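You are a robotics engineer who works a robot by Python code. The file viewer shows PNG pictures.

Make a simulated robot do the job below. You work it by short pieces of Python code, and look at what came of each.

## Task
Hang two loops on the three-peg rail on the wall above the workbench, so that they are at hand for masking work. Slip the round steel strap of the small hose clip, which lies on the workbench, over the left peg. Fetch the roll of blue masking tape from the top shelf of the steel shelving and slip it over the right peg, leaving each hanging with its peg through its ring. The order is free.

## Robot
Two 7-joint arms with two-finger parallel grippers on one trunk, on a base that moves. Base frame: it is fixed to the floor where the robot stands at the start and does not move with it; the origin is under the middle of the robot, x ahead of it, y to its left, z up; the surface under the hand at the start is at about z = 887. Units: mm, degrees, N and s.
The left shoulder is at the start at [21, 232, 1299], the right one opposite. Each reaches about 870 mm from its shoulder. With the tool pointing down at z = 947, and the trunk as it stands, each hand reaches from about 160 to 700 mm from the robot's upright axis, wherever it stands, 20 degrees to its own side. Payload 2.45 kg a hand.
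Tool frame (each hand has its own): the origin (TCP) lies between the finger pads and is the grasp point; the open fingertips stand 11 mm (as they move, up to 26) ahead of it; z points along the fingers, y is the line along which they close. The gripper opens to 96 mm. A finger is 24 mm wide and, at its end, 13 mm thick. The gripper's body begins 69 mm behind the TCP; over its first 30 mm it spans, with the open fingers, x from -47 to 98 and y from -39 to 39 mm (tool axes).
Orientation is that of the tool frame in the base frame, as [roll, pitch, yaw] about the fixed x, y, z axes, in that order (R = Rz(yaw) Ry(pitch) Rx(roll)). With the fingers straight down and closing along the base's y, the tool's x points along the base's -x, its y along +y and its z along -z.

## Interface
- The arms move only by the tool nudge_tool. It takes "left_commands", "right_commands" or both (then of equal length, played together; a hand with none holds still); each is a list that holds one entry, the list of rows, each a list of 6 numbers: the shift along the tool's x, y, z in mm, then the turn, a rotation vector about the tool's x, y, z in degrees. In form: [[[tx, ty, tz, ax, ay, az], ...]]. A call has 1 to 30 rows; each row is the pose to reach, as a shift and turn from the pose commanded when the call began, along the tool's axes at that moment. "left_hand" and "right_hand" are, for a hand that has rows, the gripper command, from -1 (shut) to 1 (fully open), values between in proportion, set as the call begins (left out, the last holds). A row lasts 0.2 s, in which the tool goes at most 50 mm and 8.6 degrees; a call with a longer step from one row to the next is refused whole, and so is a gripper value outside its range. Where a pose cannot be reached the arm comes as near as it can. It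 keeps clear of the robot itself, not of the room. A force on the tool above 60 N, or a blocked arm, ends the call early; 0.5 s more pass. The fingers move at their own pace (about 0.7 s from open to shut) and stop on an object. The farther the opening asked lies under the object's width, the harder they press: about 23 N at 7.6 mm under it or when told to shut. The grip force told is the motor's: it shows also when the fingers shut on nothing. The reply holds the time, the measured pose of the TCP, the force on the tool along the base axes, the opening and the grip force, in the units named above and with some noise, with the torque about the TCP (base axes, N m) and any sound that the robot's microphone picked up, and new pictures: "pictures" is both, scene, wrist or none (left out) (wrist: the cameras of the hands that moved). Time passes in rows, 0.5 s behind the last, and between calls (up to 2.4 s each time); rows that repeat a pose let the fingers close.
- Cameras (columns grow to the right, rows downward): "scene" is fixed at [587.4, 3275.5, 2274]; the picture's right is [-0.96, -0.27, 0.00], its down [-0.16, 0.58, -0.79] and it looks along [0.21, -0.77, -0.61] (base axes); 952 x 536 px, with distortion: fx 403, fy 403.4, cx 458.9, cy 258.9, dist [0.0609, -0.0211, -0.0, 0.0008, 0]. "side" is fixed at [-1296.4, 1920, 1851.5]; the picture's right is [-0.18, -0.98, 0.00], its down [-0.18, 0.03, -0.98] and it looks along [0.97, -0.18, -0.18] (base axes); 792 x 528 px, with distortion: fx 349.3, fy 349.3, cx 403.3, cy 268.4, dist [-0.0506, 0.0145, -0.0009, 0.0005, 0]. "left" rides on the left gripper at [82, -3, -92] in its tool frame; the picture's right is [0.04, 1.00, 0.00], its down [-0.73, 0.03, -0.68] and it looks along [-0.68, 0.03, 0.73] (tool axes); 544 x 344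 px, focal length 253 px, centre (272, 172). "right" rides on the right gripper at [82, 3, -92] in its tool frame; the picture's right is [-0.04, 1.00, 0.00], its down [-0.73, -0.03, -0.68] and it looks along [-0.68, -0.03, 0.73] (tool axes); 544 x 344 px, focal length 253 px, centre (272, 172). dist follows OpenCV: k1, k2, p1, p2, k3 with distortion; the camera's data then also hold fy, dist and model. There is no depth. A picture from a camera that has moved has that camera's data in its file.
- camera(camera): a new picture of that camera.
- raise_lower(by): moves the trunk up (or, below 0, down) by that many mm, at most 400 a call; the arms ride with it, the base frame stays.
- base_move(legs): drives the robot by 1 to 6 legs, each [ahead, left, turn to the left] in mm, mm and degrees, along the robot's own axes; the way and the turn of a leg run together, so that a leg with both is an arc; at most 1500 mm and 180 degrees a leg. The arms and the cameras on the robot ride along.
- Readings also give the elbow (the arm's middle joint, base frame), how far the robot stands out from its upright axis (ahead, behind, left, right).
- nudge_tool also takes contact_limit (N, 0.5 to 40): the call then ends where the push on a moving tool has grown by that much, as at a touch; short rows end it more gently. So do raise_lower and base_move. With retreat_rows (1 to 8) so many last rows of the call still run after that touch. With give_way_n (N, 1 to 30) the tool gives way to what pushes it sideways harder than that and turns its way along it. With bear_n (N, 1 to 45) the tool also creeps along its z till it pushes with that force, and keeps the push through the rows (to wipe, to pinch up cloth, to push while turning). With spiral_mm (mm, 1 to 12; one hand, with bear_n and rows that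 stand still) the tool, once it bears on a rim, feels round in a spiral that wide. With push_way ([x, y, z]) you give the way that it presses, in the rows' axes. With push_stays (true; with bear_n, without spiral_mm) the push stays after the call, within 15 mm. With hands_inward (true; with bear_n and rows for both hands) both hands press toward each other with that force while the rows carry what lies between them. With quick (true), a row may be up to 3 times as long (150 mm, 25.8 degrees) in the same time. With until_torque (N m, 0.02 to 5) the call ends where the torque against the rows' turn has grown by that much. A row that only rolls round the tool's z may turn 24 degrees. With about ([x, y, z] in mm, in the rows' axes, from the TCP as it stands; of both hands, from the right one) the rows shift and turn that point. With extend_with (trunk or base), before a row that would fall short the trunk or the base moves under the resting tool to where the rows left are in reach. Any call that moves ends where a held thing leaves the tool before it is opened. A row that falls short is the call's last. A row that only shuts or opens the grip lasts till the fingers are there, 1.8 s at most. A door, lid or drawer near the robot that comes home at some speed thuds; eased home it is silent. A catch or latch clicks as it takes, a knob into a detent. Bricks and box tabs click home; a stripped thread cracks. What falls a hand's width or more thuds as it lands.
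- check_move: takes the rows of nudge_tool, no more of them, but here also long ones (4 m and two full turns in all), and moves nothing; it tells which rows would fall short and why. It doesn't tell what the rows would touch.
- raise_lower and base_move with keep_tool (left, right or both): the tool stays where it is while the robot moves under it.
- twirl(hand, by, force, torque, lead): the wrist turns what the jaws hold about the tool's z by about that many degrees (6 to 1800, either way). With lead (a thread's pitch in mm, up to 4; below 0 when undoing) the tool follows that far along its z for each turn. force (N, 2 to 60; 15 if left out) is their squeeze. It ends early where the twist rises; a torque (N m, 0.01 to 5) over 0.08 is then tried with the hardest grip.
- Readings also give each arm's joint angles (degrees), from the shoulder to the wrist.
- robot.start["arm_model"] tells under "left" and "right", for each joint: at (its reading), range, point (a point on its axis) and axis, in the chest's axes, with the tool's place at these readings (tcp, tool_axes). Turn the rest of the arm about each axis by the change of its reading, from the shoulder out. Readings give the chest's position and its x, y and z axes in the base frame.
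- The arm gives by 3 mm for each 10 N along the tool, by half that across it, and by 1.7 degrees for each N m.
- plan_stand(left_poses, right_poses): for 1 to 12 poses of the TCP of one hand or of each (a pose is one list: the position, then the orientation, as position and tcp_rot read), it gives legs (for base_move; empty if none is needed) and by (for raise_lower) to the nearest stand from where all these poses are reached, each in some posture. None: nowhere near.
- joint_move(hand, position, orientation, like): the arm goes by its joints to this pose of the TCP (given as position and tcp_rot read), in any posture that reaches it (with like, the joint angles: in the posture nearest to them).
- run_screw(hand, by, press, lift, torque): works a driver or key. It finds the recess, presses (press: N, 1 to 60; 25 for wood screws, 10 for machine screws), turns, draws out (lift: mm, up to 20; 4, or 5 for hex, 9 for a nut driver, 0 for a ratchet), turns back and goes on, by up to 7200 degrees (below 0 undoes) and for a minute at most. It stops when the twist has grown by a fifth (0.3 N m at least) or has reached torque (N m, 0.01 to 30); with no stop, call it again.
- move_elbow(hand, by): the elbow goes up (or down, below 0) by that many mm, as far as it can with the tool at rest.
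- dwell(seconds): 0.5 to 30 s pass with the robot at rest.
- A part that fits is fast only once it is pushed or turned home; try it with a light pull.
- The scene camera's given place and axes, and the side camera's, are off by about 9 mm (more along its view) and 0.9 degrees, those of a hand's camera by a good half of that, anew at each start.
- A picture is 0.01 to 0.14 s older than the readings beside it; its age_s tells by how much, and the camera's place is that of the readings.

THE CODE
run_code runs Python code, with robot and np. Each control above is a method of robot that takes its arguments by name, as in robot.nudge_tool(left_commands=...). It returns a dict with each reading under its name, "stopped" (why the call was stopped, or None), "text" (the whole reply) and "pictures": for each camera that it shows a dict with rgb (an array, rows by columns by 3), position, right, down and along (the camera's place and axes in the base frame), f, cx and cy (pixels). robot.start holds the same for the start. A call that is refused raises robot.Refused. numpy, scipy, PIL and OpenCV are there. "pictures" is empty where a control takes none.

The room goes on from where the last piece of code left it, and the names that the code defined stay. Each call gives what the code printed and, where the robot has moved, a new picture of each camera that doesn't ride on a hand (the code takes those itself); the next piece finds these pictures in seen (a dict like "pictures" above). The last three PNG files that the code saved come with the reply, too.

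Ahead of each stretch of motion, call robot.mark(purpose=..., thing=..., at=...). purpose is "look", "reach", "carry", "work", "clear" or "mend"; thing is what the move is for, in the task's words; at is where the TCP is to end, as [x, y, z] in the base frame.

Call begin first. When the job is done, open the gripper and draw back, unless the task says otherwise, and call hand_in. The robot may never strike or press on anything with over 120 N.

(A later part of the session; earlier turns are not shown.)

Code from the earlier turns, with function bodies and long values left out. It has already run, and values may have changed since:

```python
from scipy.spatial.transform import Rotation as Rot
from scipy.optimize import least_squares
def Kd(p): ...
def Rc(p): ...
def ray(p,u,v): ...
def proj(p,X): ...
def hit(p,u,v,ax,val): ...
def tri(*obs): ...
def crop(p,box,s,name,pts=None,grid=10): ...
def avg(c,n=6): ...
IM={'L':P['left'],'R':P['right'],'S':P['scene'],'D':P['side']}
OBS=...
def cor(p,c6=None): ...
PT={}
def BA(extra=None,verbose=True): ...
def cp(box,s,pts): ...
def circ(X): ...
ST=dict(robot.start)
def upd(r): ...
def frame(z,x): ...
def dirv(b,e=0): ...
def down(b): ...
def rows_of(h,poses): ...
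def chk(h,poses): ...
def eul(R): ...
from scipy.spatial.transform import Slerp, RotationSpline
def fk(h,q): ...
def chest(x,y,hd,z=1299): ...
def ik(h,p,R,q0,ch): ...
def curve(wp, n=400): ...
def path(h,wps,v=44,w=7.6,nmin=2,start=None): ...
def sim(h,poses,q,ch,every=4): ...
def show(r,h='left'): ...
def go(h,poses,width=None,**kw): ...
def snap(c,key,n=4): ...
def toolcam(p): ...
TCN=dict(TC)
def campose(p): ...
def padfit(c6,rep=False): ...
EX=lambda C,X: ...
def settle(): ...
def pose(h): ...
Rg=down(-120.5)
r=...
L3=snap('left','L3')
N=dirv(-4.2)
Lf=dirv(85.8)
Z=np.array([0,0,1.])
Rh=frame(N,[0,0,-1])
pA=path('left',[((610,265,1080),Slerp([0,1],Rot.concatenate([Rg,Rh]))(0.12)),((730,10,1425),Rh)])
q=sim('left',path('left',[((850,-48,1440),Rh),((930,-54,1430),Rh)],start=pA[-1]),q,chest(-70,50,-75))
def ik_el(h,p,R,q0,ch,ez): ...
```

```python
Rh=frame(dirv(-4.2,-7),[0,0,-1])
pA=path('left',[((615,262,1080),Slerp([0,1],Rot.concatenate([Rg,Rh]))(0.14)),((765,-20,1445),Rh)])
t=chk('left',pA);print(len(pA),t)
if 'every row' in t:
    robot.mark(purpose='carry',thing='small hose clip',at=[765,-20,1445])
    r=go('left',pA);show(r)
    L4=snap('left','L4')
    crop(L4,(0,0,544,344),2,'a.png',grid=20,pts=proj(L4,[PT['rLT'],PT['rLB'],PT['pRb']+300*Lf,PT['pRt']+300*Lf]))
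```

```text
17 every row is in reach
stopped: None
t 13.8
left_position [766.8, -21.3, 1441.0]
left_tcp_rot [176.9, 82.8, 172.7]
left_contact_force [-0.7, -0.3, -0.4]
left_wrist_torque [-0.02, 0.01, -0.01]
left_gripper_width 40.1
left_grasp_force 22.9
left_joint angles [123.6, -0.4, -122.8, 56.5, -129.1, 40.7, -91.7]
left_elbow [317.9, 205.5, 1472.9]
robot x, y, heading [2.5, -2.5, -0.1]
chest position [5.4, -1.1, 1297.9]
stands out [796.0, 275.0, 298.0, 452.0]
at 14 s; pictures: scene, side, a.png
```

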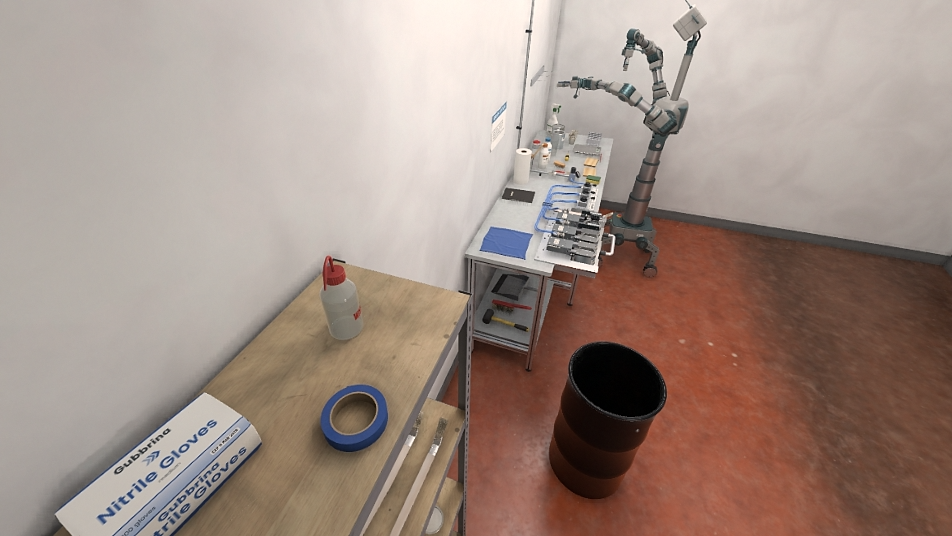

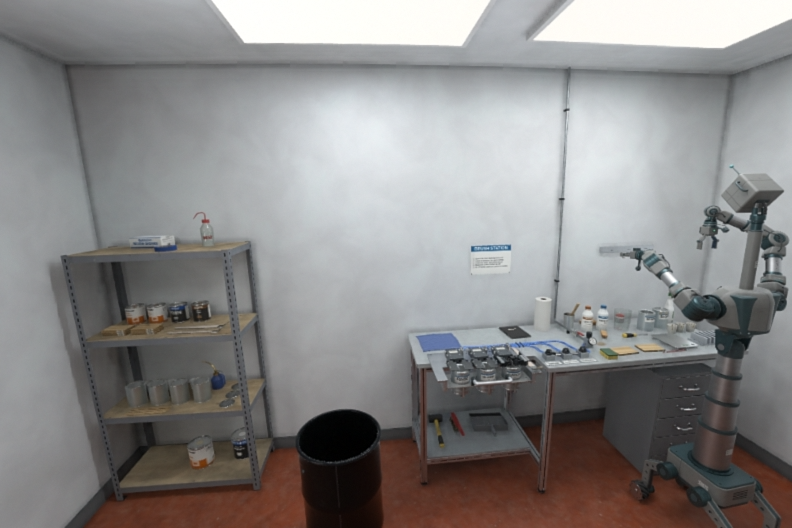

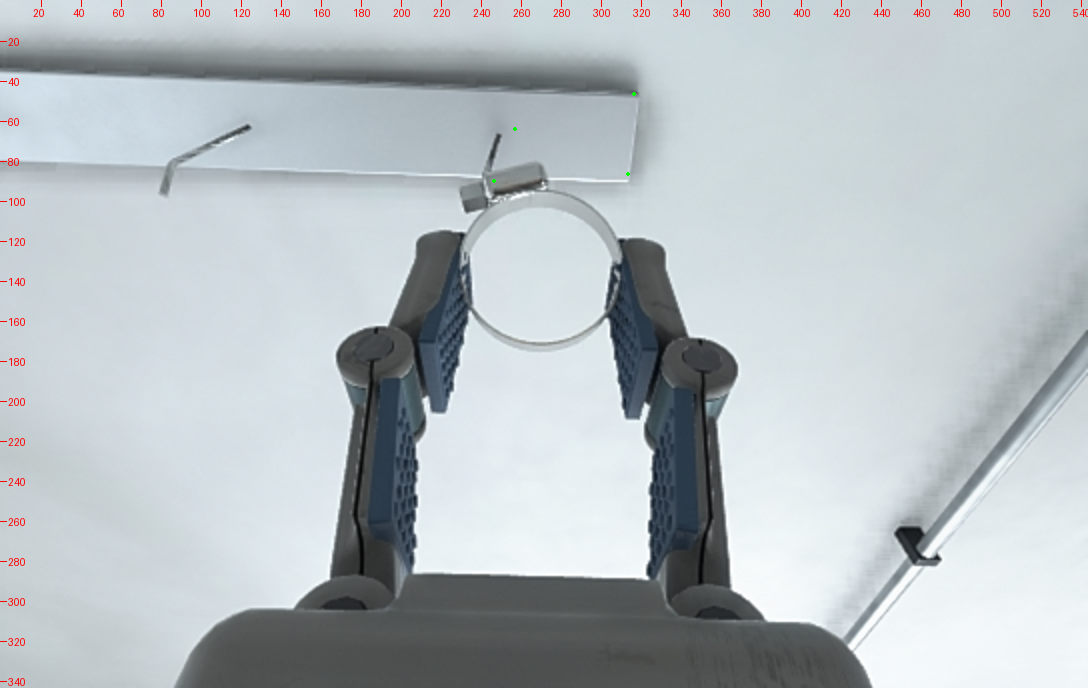

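```python
crop(L4,(205,55,335,185),8,'a.png',grid=10)
crop(L4,(65,50,135,105),14,'b.png',grid=10)
S4=snap('scene','S4',6)
crop(S4,(525,60,595,105),16,'c.png',grid=10)
print(r['text'])
```

```text
t: 13.8
left_position: [766.8, -21.3, 1441.0]
left_tcp_rot: [176.9, 82.8, 172.7]
left_contact_force: [-0.7, -0.3, -0.4]
left_wrist_torque: [-0.02, 0.01, -0.01]
left_gripper_width: 40.1
left_grasp_force: 22.9
left_joint angles: [123.6, -0.4, -122.8, 56.5, -129.1, 40.7, -91.7]
left_elbow: [317.9, 205.5, 1472.9]
right_position: [341.1, -178.1, 1542.5]
right_tcp_rot: [179.9, 0.0, 180.0]
right_contact_force: [-0.4, -0.4, 0.7]
right_wrist_torque: [-0.04, 0.0, -0.01]
right_gripper_width: 95.9
right_grasp_force: 0.1
right_joint angles: [161.0, 27.9, -116.1, 77.3, -32.9, 115.3, -132.0]
right_elbow: [134.4, -366.5, 1593.1]
left joints allow a turn about the tool's z of: [90.0, -290.0]
trunk travel left (down, up): [-466.0, 101.0]
robot x, y, heading: [2.5, -2.5, -0.1]
stands out: [796.0, 275.0, 298.0, 452.0]
chest position: [5.4, -1.1, 1297.9]
chest axes: [[1.0, 0.0, -0.0086], [0.0, 1.0, 0.0012], [0.0086, -0.0012, 1.0]]
at 14 s; pictures: a.png, b.png, c.png
```

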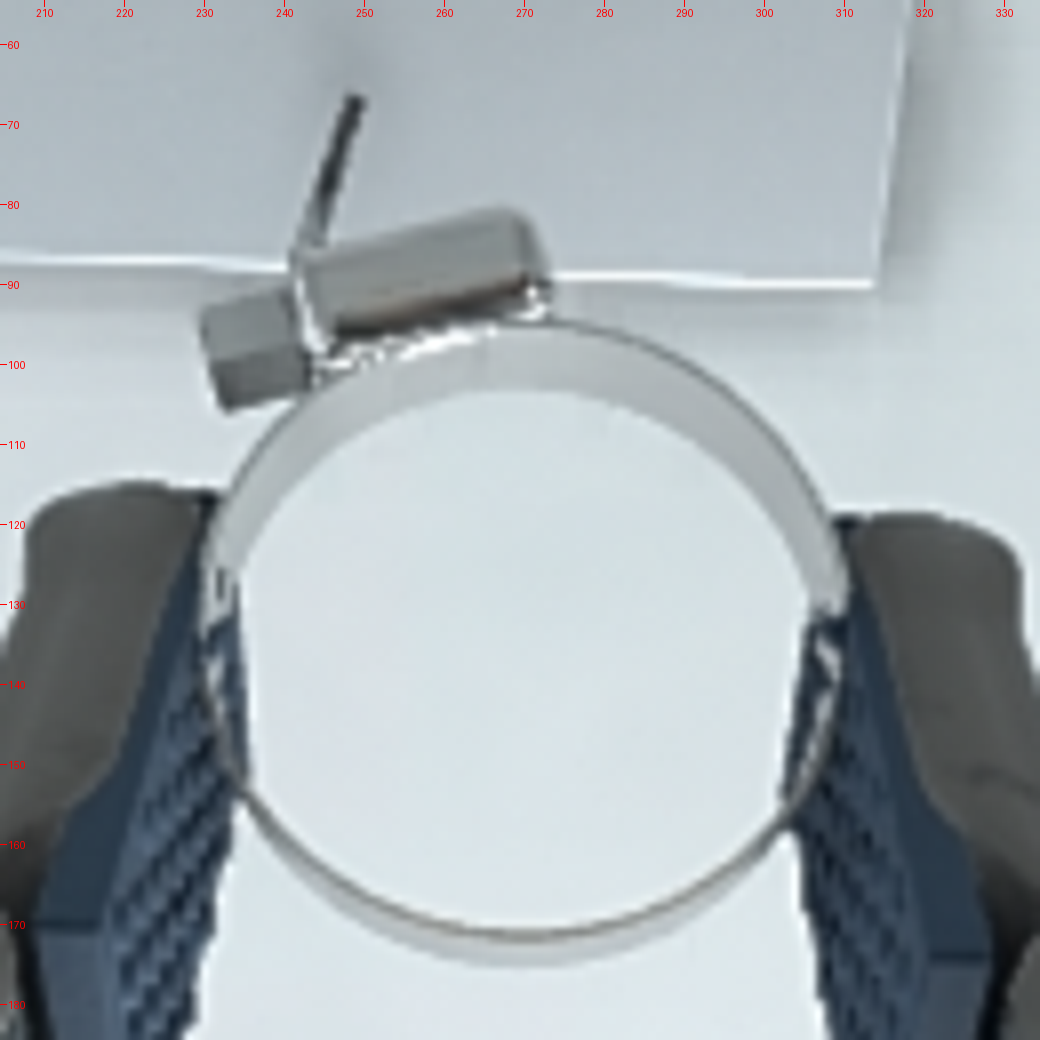

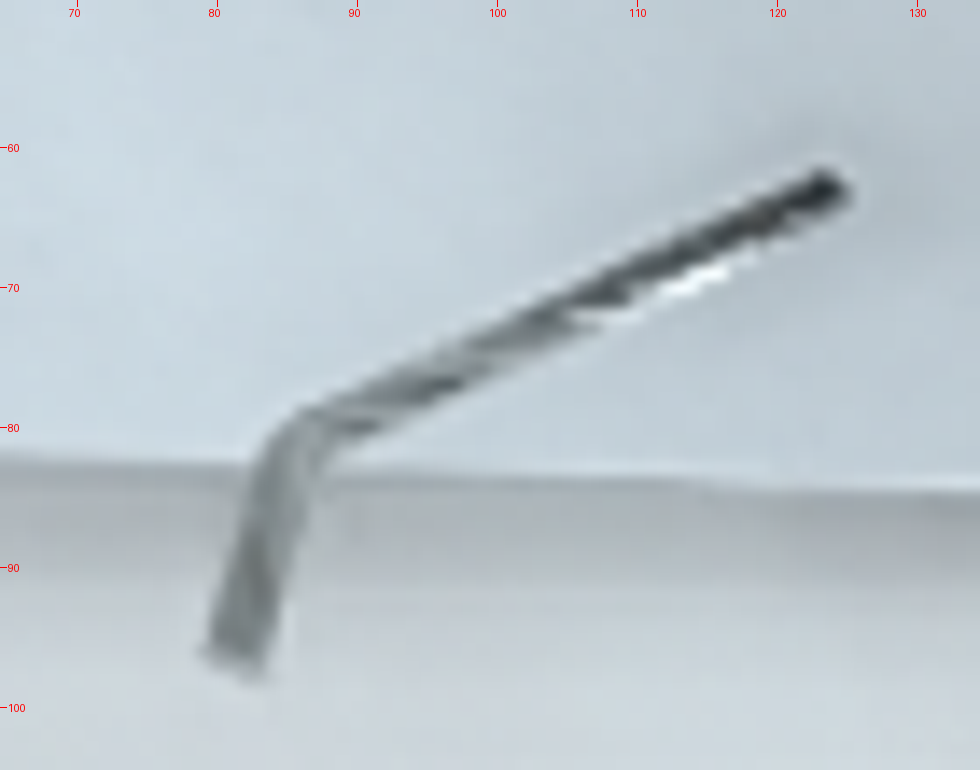

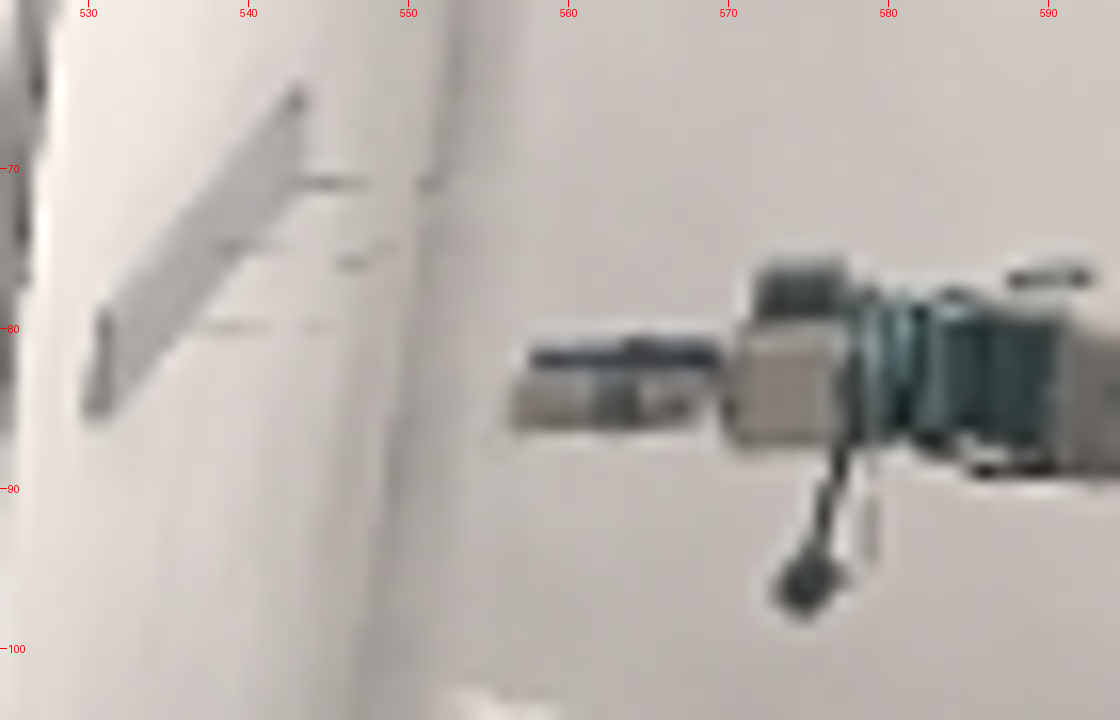

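```python
crop(L4,(285,30,335,100),12,'a.png',grid=10)
OBS['rLT']['L4']=(313.6,89.8);OBS['rLB']['L4']=(318.6,47.6)
OBS['pLb']=dict(L4=(248.8,66.8),D=(610.5,249.8))
OBS['pMb']=dict(L4=(123.6,62.9),D=(627,249))
OBS['pclip']['L4']=(458,272)
def EX(C,X):
    o=padfit(C['left'])
    o+=list(((X['pLb']+X['pRb'])/2-X['pMb'])/1.0)
    d=X['rLT']-X['rRT'];d[2]=0;d/=np.linalg.norm(d);n=np.array([d[1],-d[0],0])
    for k in('rLB','rRB','pLb','pRb'):o.append((X[k]-X['rLT'])@n/1.0)
    o+=[X['rLT'][2]-X['rRT'][2],X['rLB'][2]-X['rRB'][2],X['pLb'][2]-X['pRb'][2],(X['rLT']-X['rLB'])@d,(X['rRT']-X['rRB'])@d]
    return o
BA(EX,verbose=False)
for n in['clip','pLb','pMb','pRb','pRt','rRT','rRB','rLT','rLB','shFR','shBR','sTR','sTL']:print(n,PT[n])
L,Rr,S,D,L4=[cor(IM[k]) for k in ['L','R','S','D','L4']]
d=PT['rLT']-PT['rRT'];print('rail bearing',np.degrees(np.arctan2(d[1],d[0])))
def hitpl(p,uv,X0,n):
    o,w=ray(p,*uv);return o+w*((X0-o)@n)/(w@n)
for uv in[(85.3,80.7),(81,97)]:
    X=hitpl(L4,uv,PT['pMb'],Lf)-PT['pMb'];print('peg',X@N,X[2])
def ringfit(near,far,x0,Rr_=20.3,hh=9,cam=None):
    q=cam or cor(TCN)
    def f(x):
        c=x[:3];a=Rot.from_euler('yx',x[3:5],degrees=True).apply([0,0,1.]);o=[]
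        for pts,s in((near,-1),(far,1)):
            c1=c+a*s*hh/2
            o+=[np.linalg.norm(hitpl(q,uv,c1,a)-c1)-Rr_ for uv in pts]
        return o
    s=least_squares(f,x0);return s.x,np.std(s.fun)
near=cp((205,55),8,[(560,322),(650,343),(750,405),(820,500),(848,590),(828,740),(780,826),(680,901),(525,936),(380,908),(270,820),(212,700),(202,580),(240,475)])
far=cp((205,55),8,[(520,388),(650,412),(750,490),(795,570),(380,415),(290,482),(245,560),(525,966),(400,941),(650,941),(730,888),(320,885)])
print(ringfit(near,far,[0,0,20,-50,0]))
```

```text
res L pclip [ -2.25 146.78]
  res S pclip [  1.04 -56.06]
  res S f3 [-0.48 -2.75]
  res D pclip [  9.02 -47.96]
  res D pLb [-0.96 -0.31]
  res L4 pclip [   5.13 -116.65]
left [ 2.26  4.73 -3.76  0.03  0.27  0.27]
right [ 3.1   1.75  6.31  0.62 -0.11 -0.2 ]
scene [-3.   -4.55 10.16  0.31  0.51  0.47]
side [ 2.76  7.25  4.88  0.44  0.6  -1.3 ]
clip [596.5  291.32 895.85]
pLb [ 970.03  -63.13 1445.99]
pMb [ 958.84 -208.17 1446.39]
pRb [ 948.22 -352.84 1445.86]
pRt [ 868.74 -350.18 1453.5 ]
rRT [ 942.76 -427.62 1470.46]
rRB [ 942.77 -427.7  1423.29]
rLT [ 976.46   16.53 1470.5 ]
rLB [ 976.51   16.16 1423.  ]
shFR [ 767.85 2558.42 1602.28]
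shBR [1163.88 2528.91 1604.38]
sTR [1035.34  719.85 1513.37]
sTL [1060.32 1014.21 1512.59]
rail bearing 85.66173075783054
peg -74.12322657814673 -0.37630678468713086
peg -87.61116809633062 10.282933911401415
(array([  6.25,   0.15,  10.86, -54.32,   1.43]), np.float64(0.16694416781442323))
at 14 s; pictures: a.png
```

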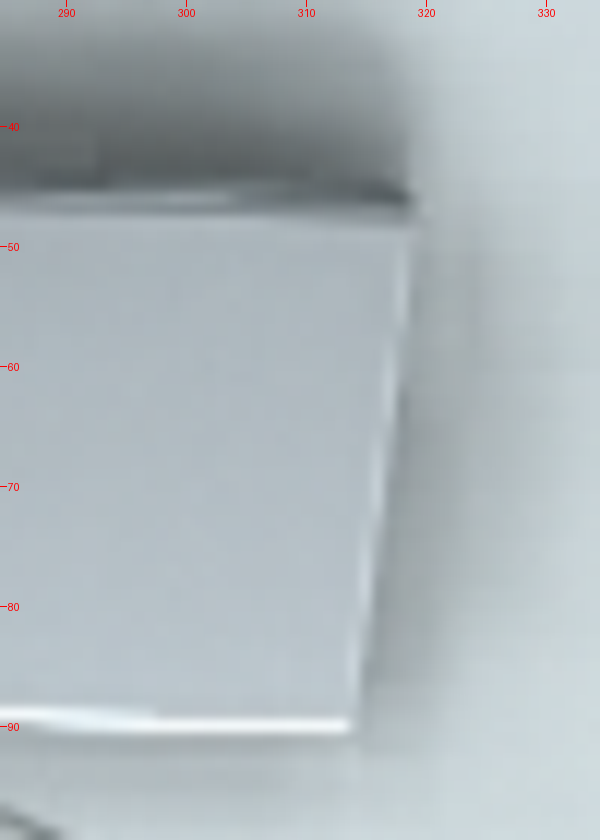

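```python
del OBS['pclip']['L4'];PT.pop('pclip')
BA(EX,verbose=False)
for n in['pLb','pMb','pRb','pRt','rRT','rLT','rLB','shFR','shBR']:print(n,PT[n])
L,Rr,S,D,L4=[cor(IM[k]) for k in ['L','R','S','D','L4']]
for uv in[(85.3,80.7),(81,97)]:
    X=hitpl(L4,uv,PT['pMb'],Lf)-PT['pMb'];print('peg',X@N,X[2])
print(ringfit(near,far,[0,0,20,-50,0],20.8))
print('cab',hit(D,643,475,2,0),hit(D,603,435,2,0),hit(D,655,474,2,0))
q=np.array(ST['left_joint angles']);cur=pose('left')
for f in np.linspace(.1,1,10): q=sim('left',[cur],q,chest(-60*f,40*f,-78*f))
Rh=frame(dirv(-4.3,-27),[0,0,-1])
q=sim('left',path('left',[((835,-53,1462),Rh),((918,-59,1445),Rh)]),q,chest(-60,40,-78),2)
def leg(a,b):
    th=np.radians(b[2]-a[2]);d=np.array(b[:2],float)-a[:2];k=np.sinc(th/2/np.pi)
    an=-np.radians(a[2])-th/2;c,s=np.cos(an),np.sin(an)
    return [float((c*d[0]-s*d[1])/k),float((s*d[0]+c*d[1])/k),float(b[2]-a[2])]
print(leg(np.array(ST['robot x, y, heading']),(-60,45,-78)))
```

```text
res S f3 [-0.3  -2.88]
  res S rRT [0.97 0.54]
left [ 2.26  2.48 -1.15  0.07  0.26  0.38]
right [ 3.38  1.38  8.9   0.57 -0.11 -0.11]
scene [-2.95 -3.39 16.68  0.34  0.43  0.66]
side [ 1.84  4.55  8.16  0.59  0.57 -1.23]
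pLb [ 970.03  -62.95 1445.08]
pMb [ 957.98 -206.09 1445.55]
pRb [ 946.1  -349.69 1444.79]
pRt [ 870.13 -349.95 1450.76]
rRT [ 940.19 -424.05 1469.16]
rLT [ 976.97   15.88 1469.28]
rLB [ 977.05   15.46 1422.25]
shFR [ 766.87 2556.19 1599.13]
shBR [1161.9  2526.88 1599.77]
peg -72.84594146759481 -0.31879178148915344
peg -86.13534763773401 10.214248699388236
(array([  4.3 ,   0.17,  16.8 , -54.69,   1.36]), np.float64(0.18365018717167747))
cab [359.74  24.37  -0.  ] [776.83  -8.16   0.  ] [348.6  -60.54  -0.  ]
0 [ 766.  -22. 1441.] [ 125.    8. -125.   63. -132.   45.  -89.] 0.0 [ 337.  218. 1482.]
0 [ 766.  -22. 1441.] [ 128.   18. -128.   72. -135.   49.  -86.] 0.0 [ 356.  235. 1491.]
0 [ 766.  -22. 1441.] [ 132.   28. -131.   79. -138.   54.  -85.] 0.0 [ 376.  249. 1494.]
0 [ 766.  -22. 1441.] [ 136.   38. -134.   86. -140.   58.  -86.] 0.0 [ 395.  263. 1490.]
0 [ 766.  -22. 1441.] [ 142.   49. -137.   92. -143.   63.  -89.] 0.0 [ 416.  275. 1476.]
0 [ 766.  -22. 1441.] [ 149.   61. -140.   98. -146.   69.  -95.] 0.0 [ 438.  285. 1445.]
0 [ 766.  -22. 1441.] [ 156.   75. -139.  102. -152.   75. -106.] 0.0 [ 463.  285. 1388.]
0 [ 766.  -22. 1441.] [ 160.   90. -131.  106. -158.   81. -121.] 0.0 [ 484.  259. 1312.]
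0 [ 766.  -22. 1441.] [ 159.  102. -117.  108. -164.   85. -135.] 0.0 [ 492.  216. 1251.]
0 [ 766.  -22. 1441.] [ 141.  110.  -93.  110. -164.   85. -141.] 0.1 [ 487.  192. 1230.]
0 [ 772.  -27. 1446.] [ 140.  107.  -92.  107. -162.   86. -141.] 0.0 [ 492.  184. 1243.]
2 [ 814.  -48. 1461.] [ 139.   95.  -89.   87. -154.   90. -146.] 0.0 [ 509.  143. 1299.]
4 [ 883.  -58. 1455.] [ 137.   86.  -89.   63. -150.   80. -151.] 0.0 [ 513.  106. 1339.]
6 [ 918.  -59. 1445.] [ 136.   82.  -89.   51. -149.   72. -154.] 0.0 [ 512.   88. 1354.]
[-84.84806622870188, -2.6889392957122724, -77.9]
at 14 s; pictures: none, as the robot has not moved
```

```python
lg=leg(np.array(ST['robot x, y, heading']),(-55,35,-68));print(lg)
robot.mark(purpose='carry',thing='small hose clip',at=[918,-59,1445])
r=upd(robot.base_move(legs=[lg],keep_tool='left'));print(r['text'])
L5=snap('left','L5')
crop(L5,(0,0,544,344),2,'a.png',grid=20,pts=proj(L5,[PT['rLT'],PT['rLB'],PT['pLb'],PT['pMb']]))
```

```text
[-72.82580660791261, -1.1931881498013046, -67.9]
t: 23.8
left_position: [765.5, -38.9, 1441.6]
left_tcp_rot: [176.3, 82.9, 170.8]
left_contact_force: [0.1, -0.8, -0.5]
left_wrist_torque: [-0.02, 0.01, 0.01]
left_gripper_width: 40.1
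left_grasp_force: 22.3
left_joint angles: [170.4, 100.2, -129.3, 107.2, -163.8, 84.3, -133.6]
left_elbow: [492.9, 212.3, 1259.1]
right_position: [-96.0, -343.3, 1542.8]
right_tcp_rot: [180.0, -0.2, 110.9]
right_contact_force: [0.8, -0.6, 0.4]
right_wrist_torque: [-0.01, 0.02, 0.01]
right_gripper_width: 95.9
right_grasp_force: 0.0
right_joint angles: [160.7, 28.2, -116.2, 77.2, -33.2, 115.3, -132.3]
right_elbow: [-351.8, -225.3, 1592.0]
trunk travel left (down, up): [-466.0, 101.0]
robot x, y, heading: [-54.2, 35.9, -68.8]
stands out: [406.0, 304.0, 779.0, 448.0]
chest position: [-51.9, 34.1, 1298.0]
chest axes: [[0.3571, -0.934, -0.007], [0.934, 0.3571, -0.0023], [0.0047, -0.0057, 1.0]]
at 24 s; pictures: scene, side, a.png
```

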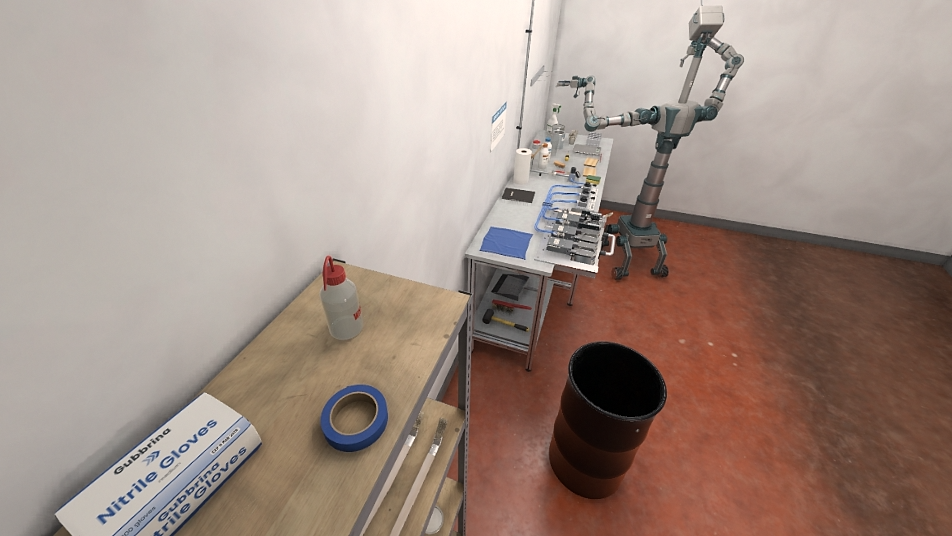

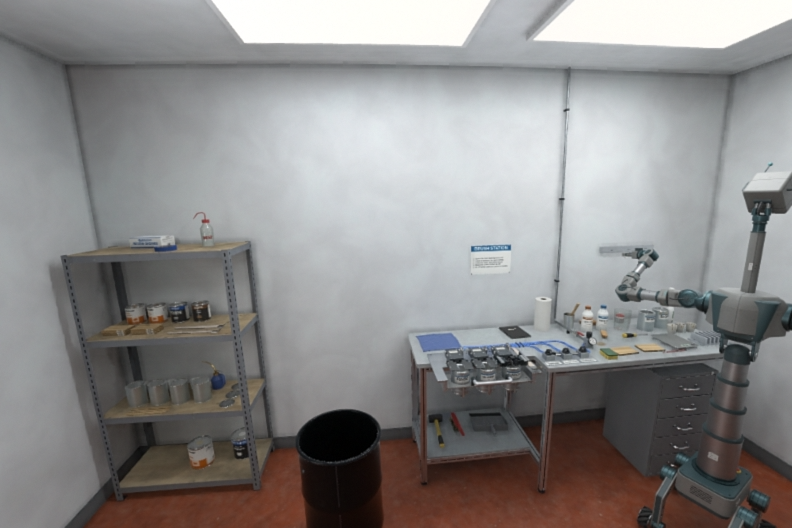

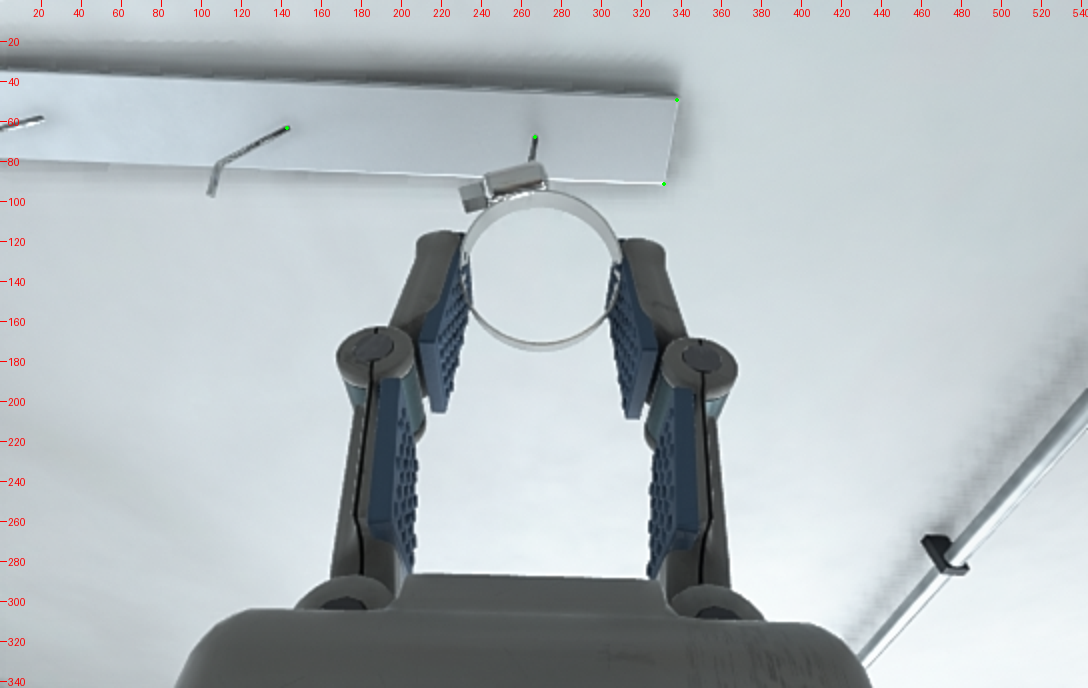

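```python
N=dirv(-4.4);Lf=dirv(85.6)
cT=np.array([4.3,0.2,16.8]);Rh=frame(dirv(-4.4,-27),[0,0,-1])
def ringat(s,h,l=0,R=None,peg='pLb'):
    R=R or Rh; return (PT[peg]-s*N+h*Z+l*Lf-R.apply(cT),R)
full=path('left',[ringat(122,5),ringat(55,5),ringat(42,-12)],v=20)
t=chk('left',full);print(t,ringat(122,5)[0],ringat(42,-12)[0])
if 'every row' in t:
    robot.mark(purpose='carry',thing='small hose clip',at=[float(v) for v in ringat(42,-12)[0]])
    r=go('left',path('left',[ringat(122,5)],v=25,w=6));show(r)
    L6=snap('left','L6');print(pose('left')[0])
    pg=[PT['pLb'],PT['pLb']-73.5*N,PT['pLb']-87*N+10.3*Z,PT['pMb'],PT['pMb']-73.5*N,PT['pMb']-87*N+10.3*Z,PT['rLT'],PT['rLB']]
    crop(L6,(0,0,544,344),2,'a.png',grid=20,pts=proj(L6,pg))
    crop(L6,(205,65,335,195),8,'b.png',grid=10,pts=proj(L6,pg))
```

```text
every row is in reach [ 835.39  -52.79 1461.54] [ 915.16  -58.93 1444.54]
stopped: None
t 26.0
left_position [832.6, -53.7, 1464.6]
left_tcp_rot [179.4, 63.4, 175.0]
left_contact_force [0.0, 0.2, 0.1]
left_wrist_torque [-0.01, 0.01, 0.0]
left_gripper_width 40.1
left_grasp_force 23.0
left_joint angles [151.7, 80.1, -114.8, 75.5, -139.7, 83.6, -137.5]
left_elbow [501.1, 170.8, 1369.7]
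robot x, y, heading [-54.2, 35.9, -68.8]
chest position [-51.6, 33.9, 1298.4]
stands out [444.0, 303.0, 836.0, 448.0]
[ 832.77  -56.45 1463.99]
at 26 s; pictures: scene, side, a.png, b.png
```

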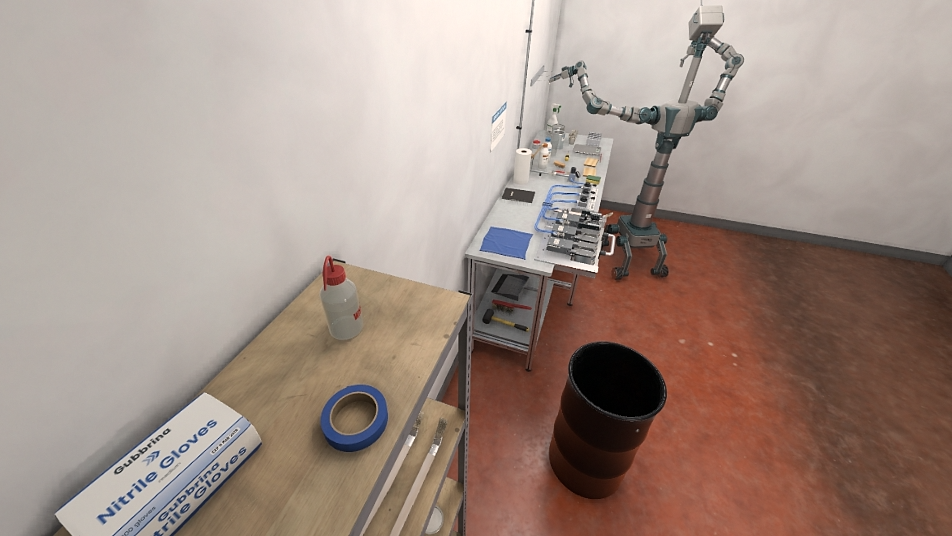

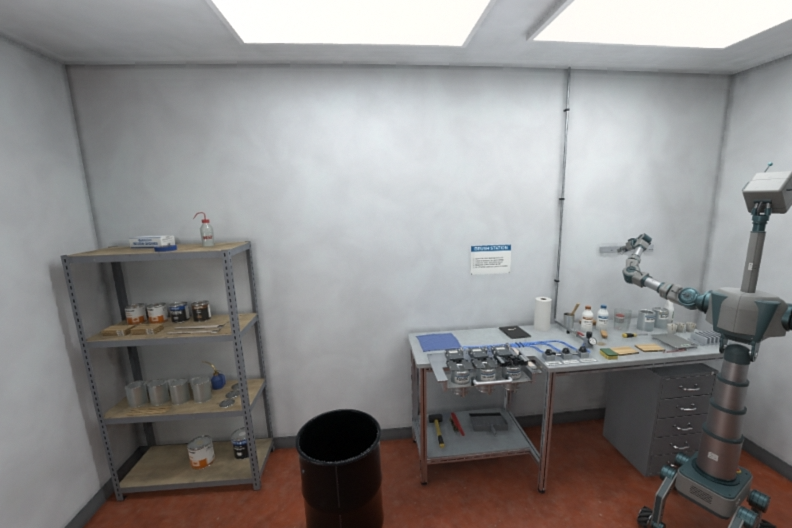

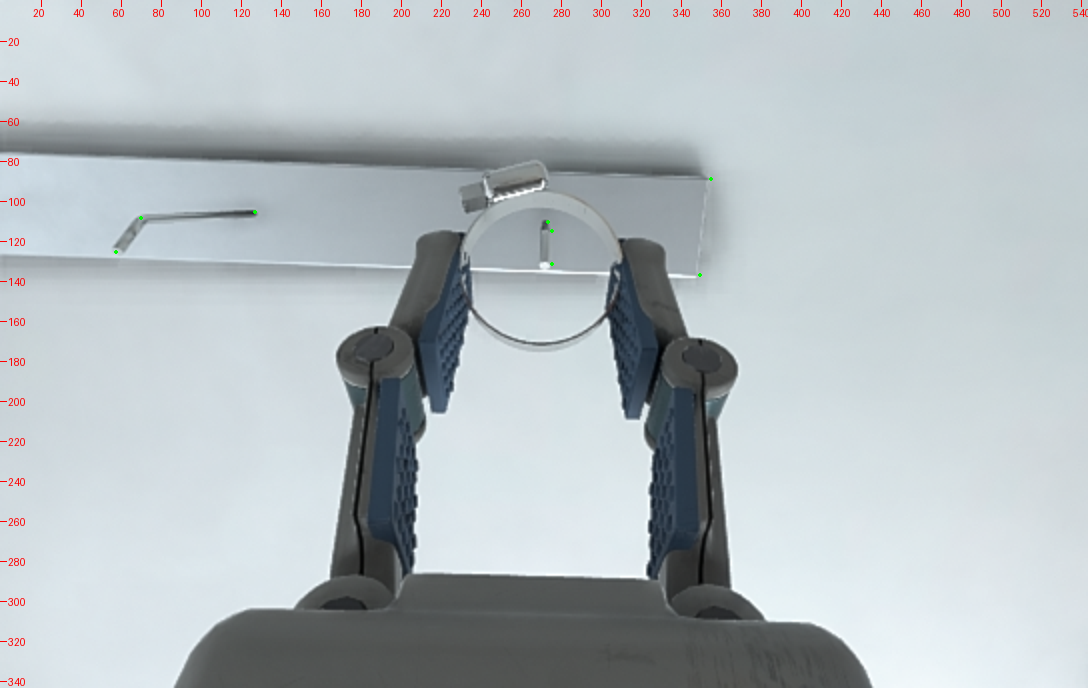

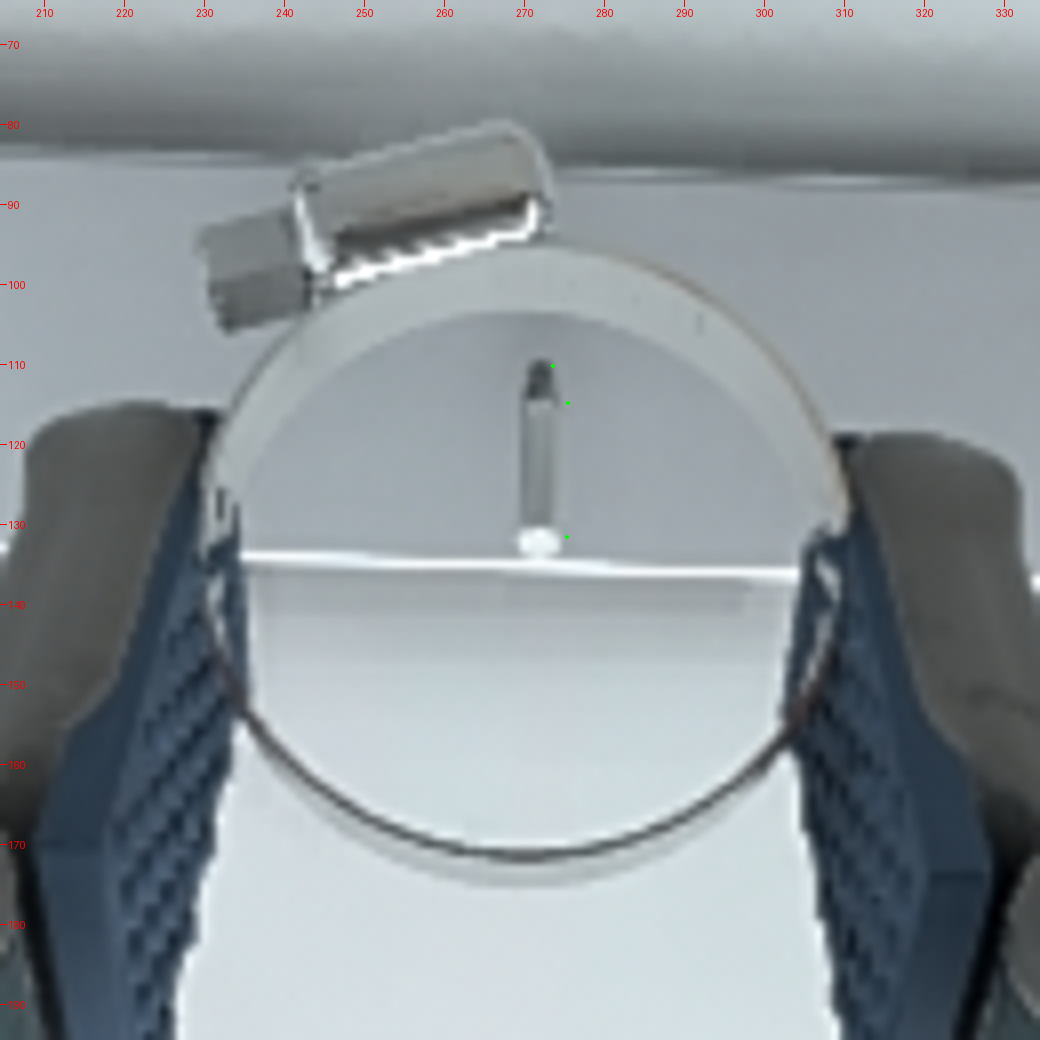

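```python
ins=path('left',[ringat(105,5.5,-2.2),ringat(62,5.5,-2),ringat(38,-12,-1.8)],v=8)
t=chk('left',ins);print(len(ins),t)
if 'every row' in t:
    r=go('left',ins,contact_limit=4);show(r)
    L7=snap('left','L7');print(pose('left')[0])
    crop(L7,(0,0,544,344),2,'a.png',grid=20,pts=proj(L7,pg))
    crop(L7,(195,70,345,220),7,'b.png',grid=10,pts=proj(L7,pg))
```

```text
14 every row is in reach
stopped: None
t 30.3
left_position [917.6, -59.7, 1447.4]
left_tcp_rot [-179.0, 63.0, 176.4]
left_contact_force [0.4, 0.6, 2.9]
left_wrist_torque [0.0, 0.01, -0.03]
left_gripper_width 40.1
left_grasp_force 22.5
left_joint angles [140.4, 70.6, -114.4, 47.3, -130.9, 64.6, -144.0]
left_elbow [497.4, 117.4, 1399.9]
robot x, y, heading [-54.2, 35.9, -68.8]
chest position [-52.1, 34.0, 1298.4]
stands out [479.0, 303.0, 915.0, 449.0]
[ 917.14  -60.57 1446.96]
at 30 s; pictures: scene, side, a.png, b.png
```

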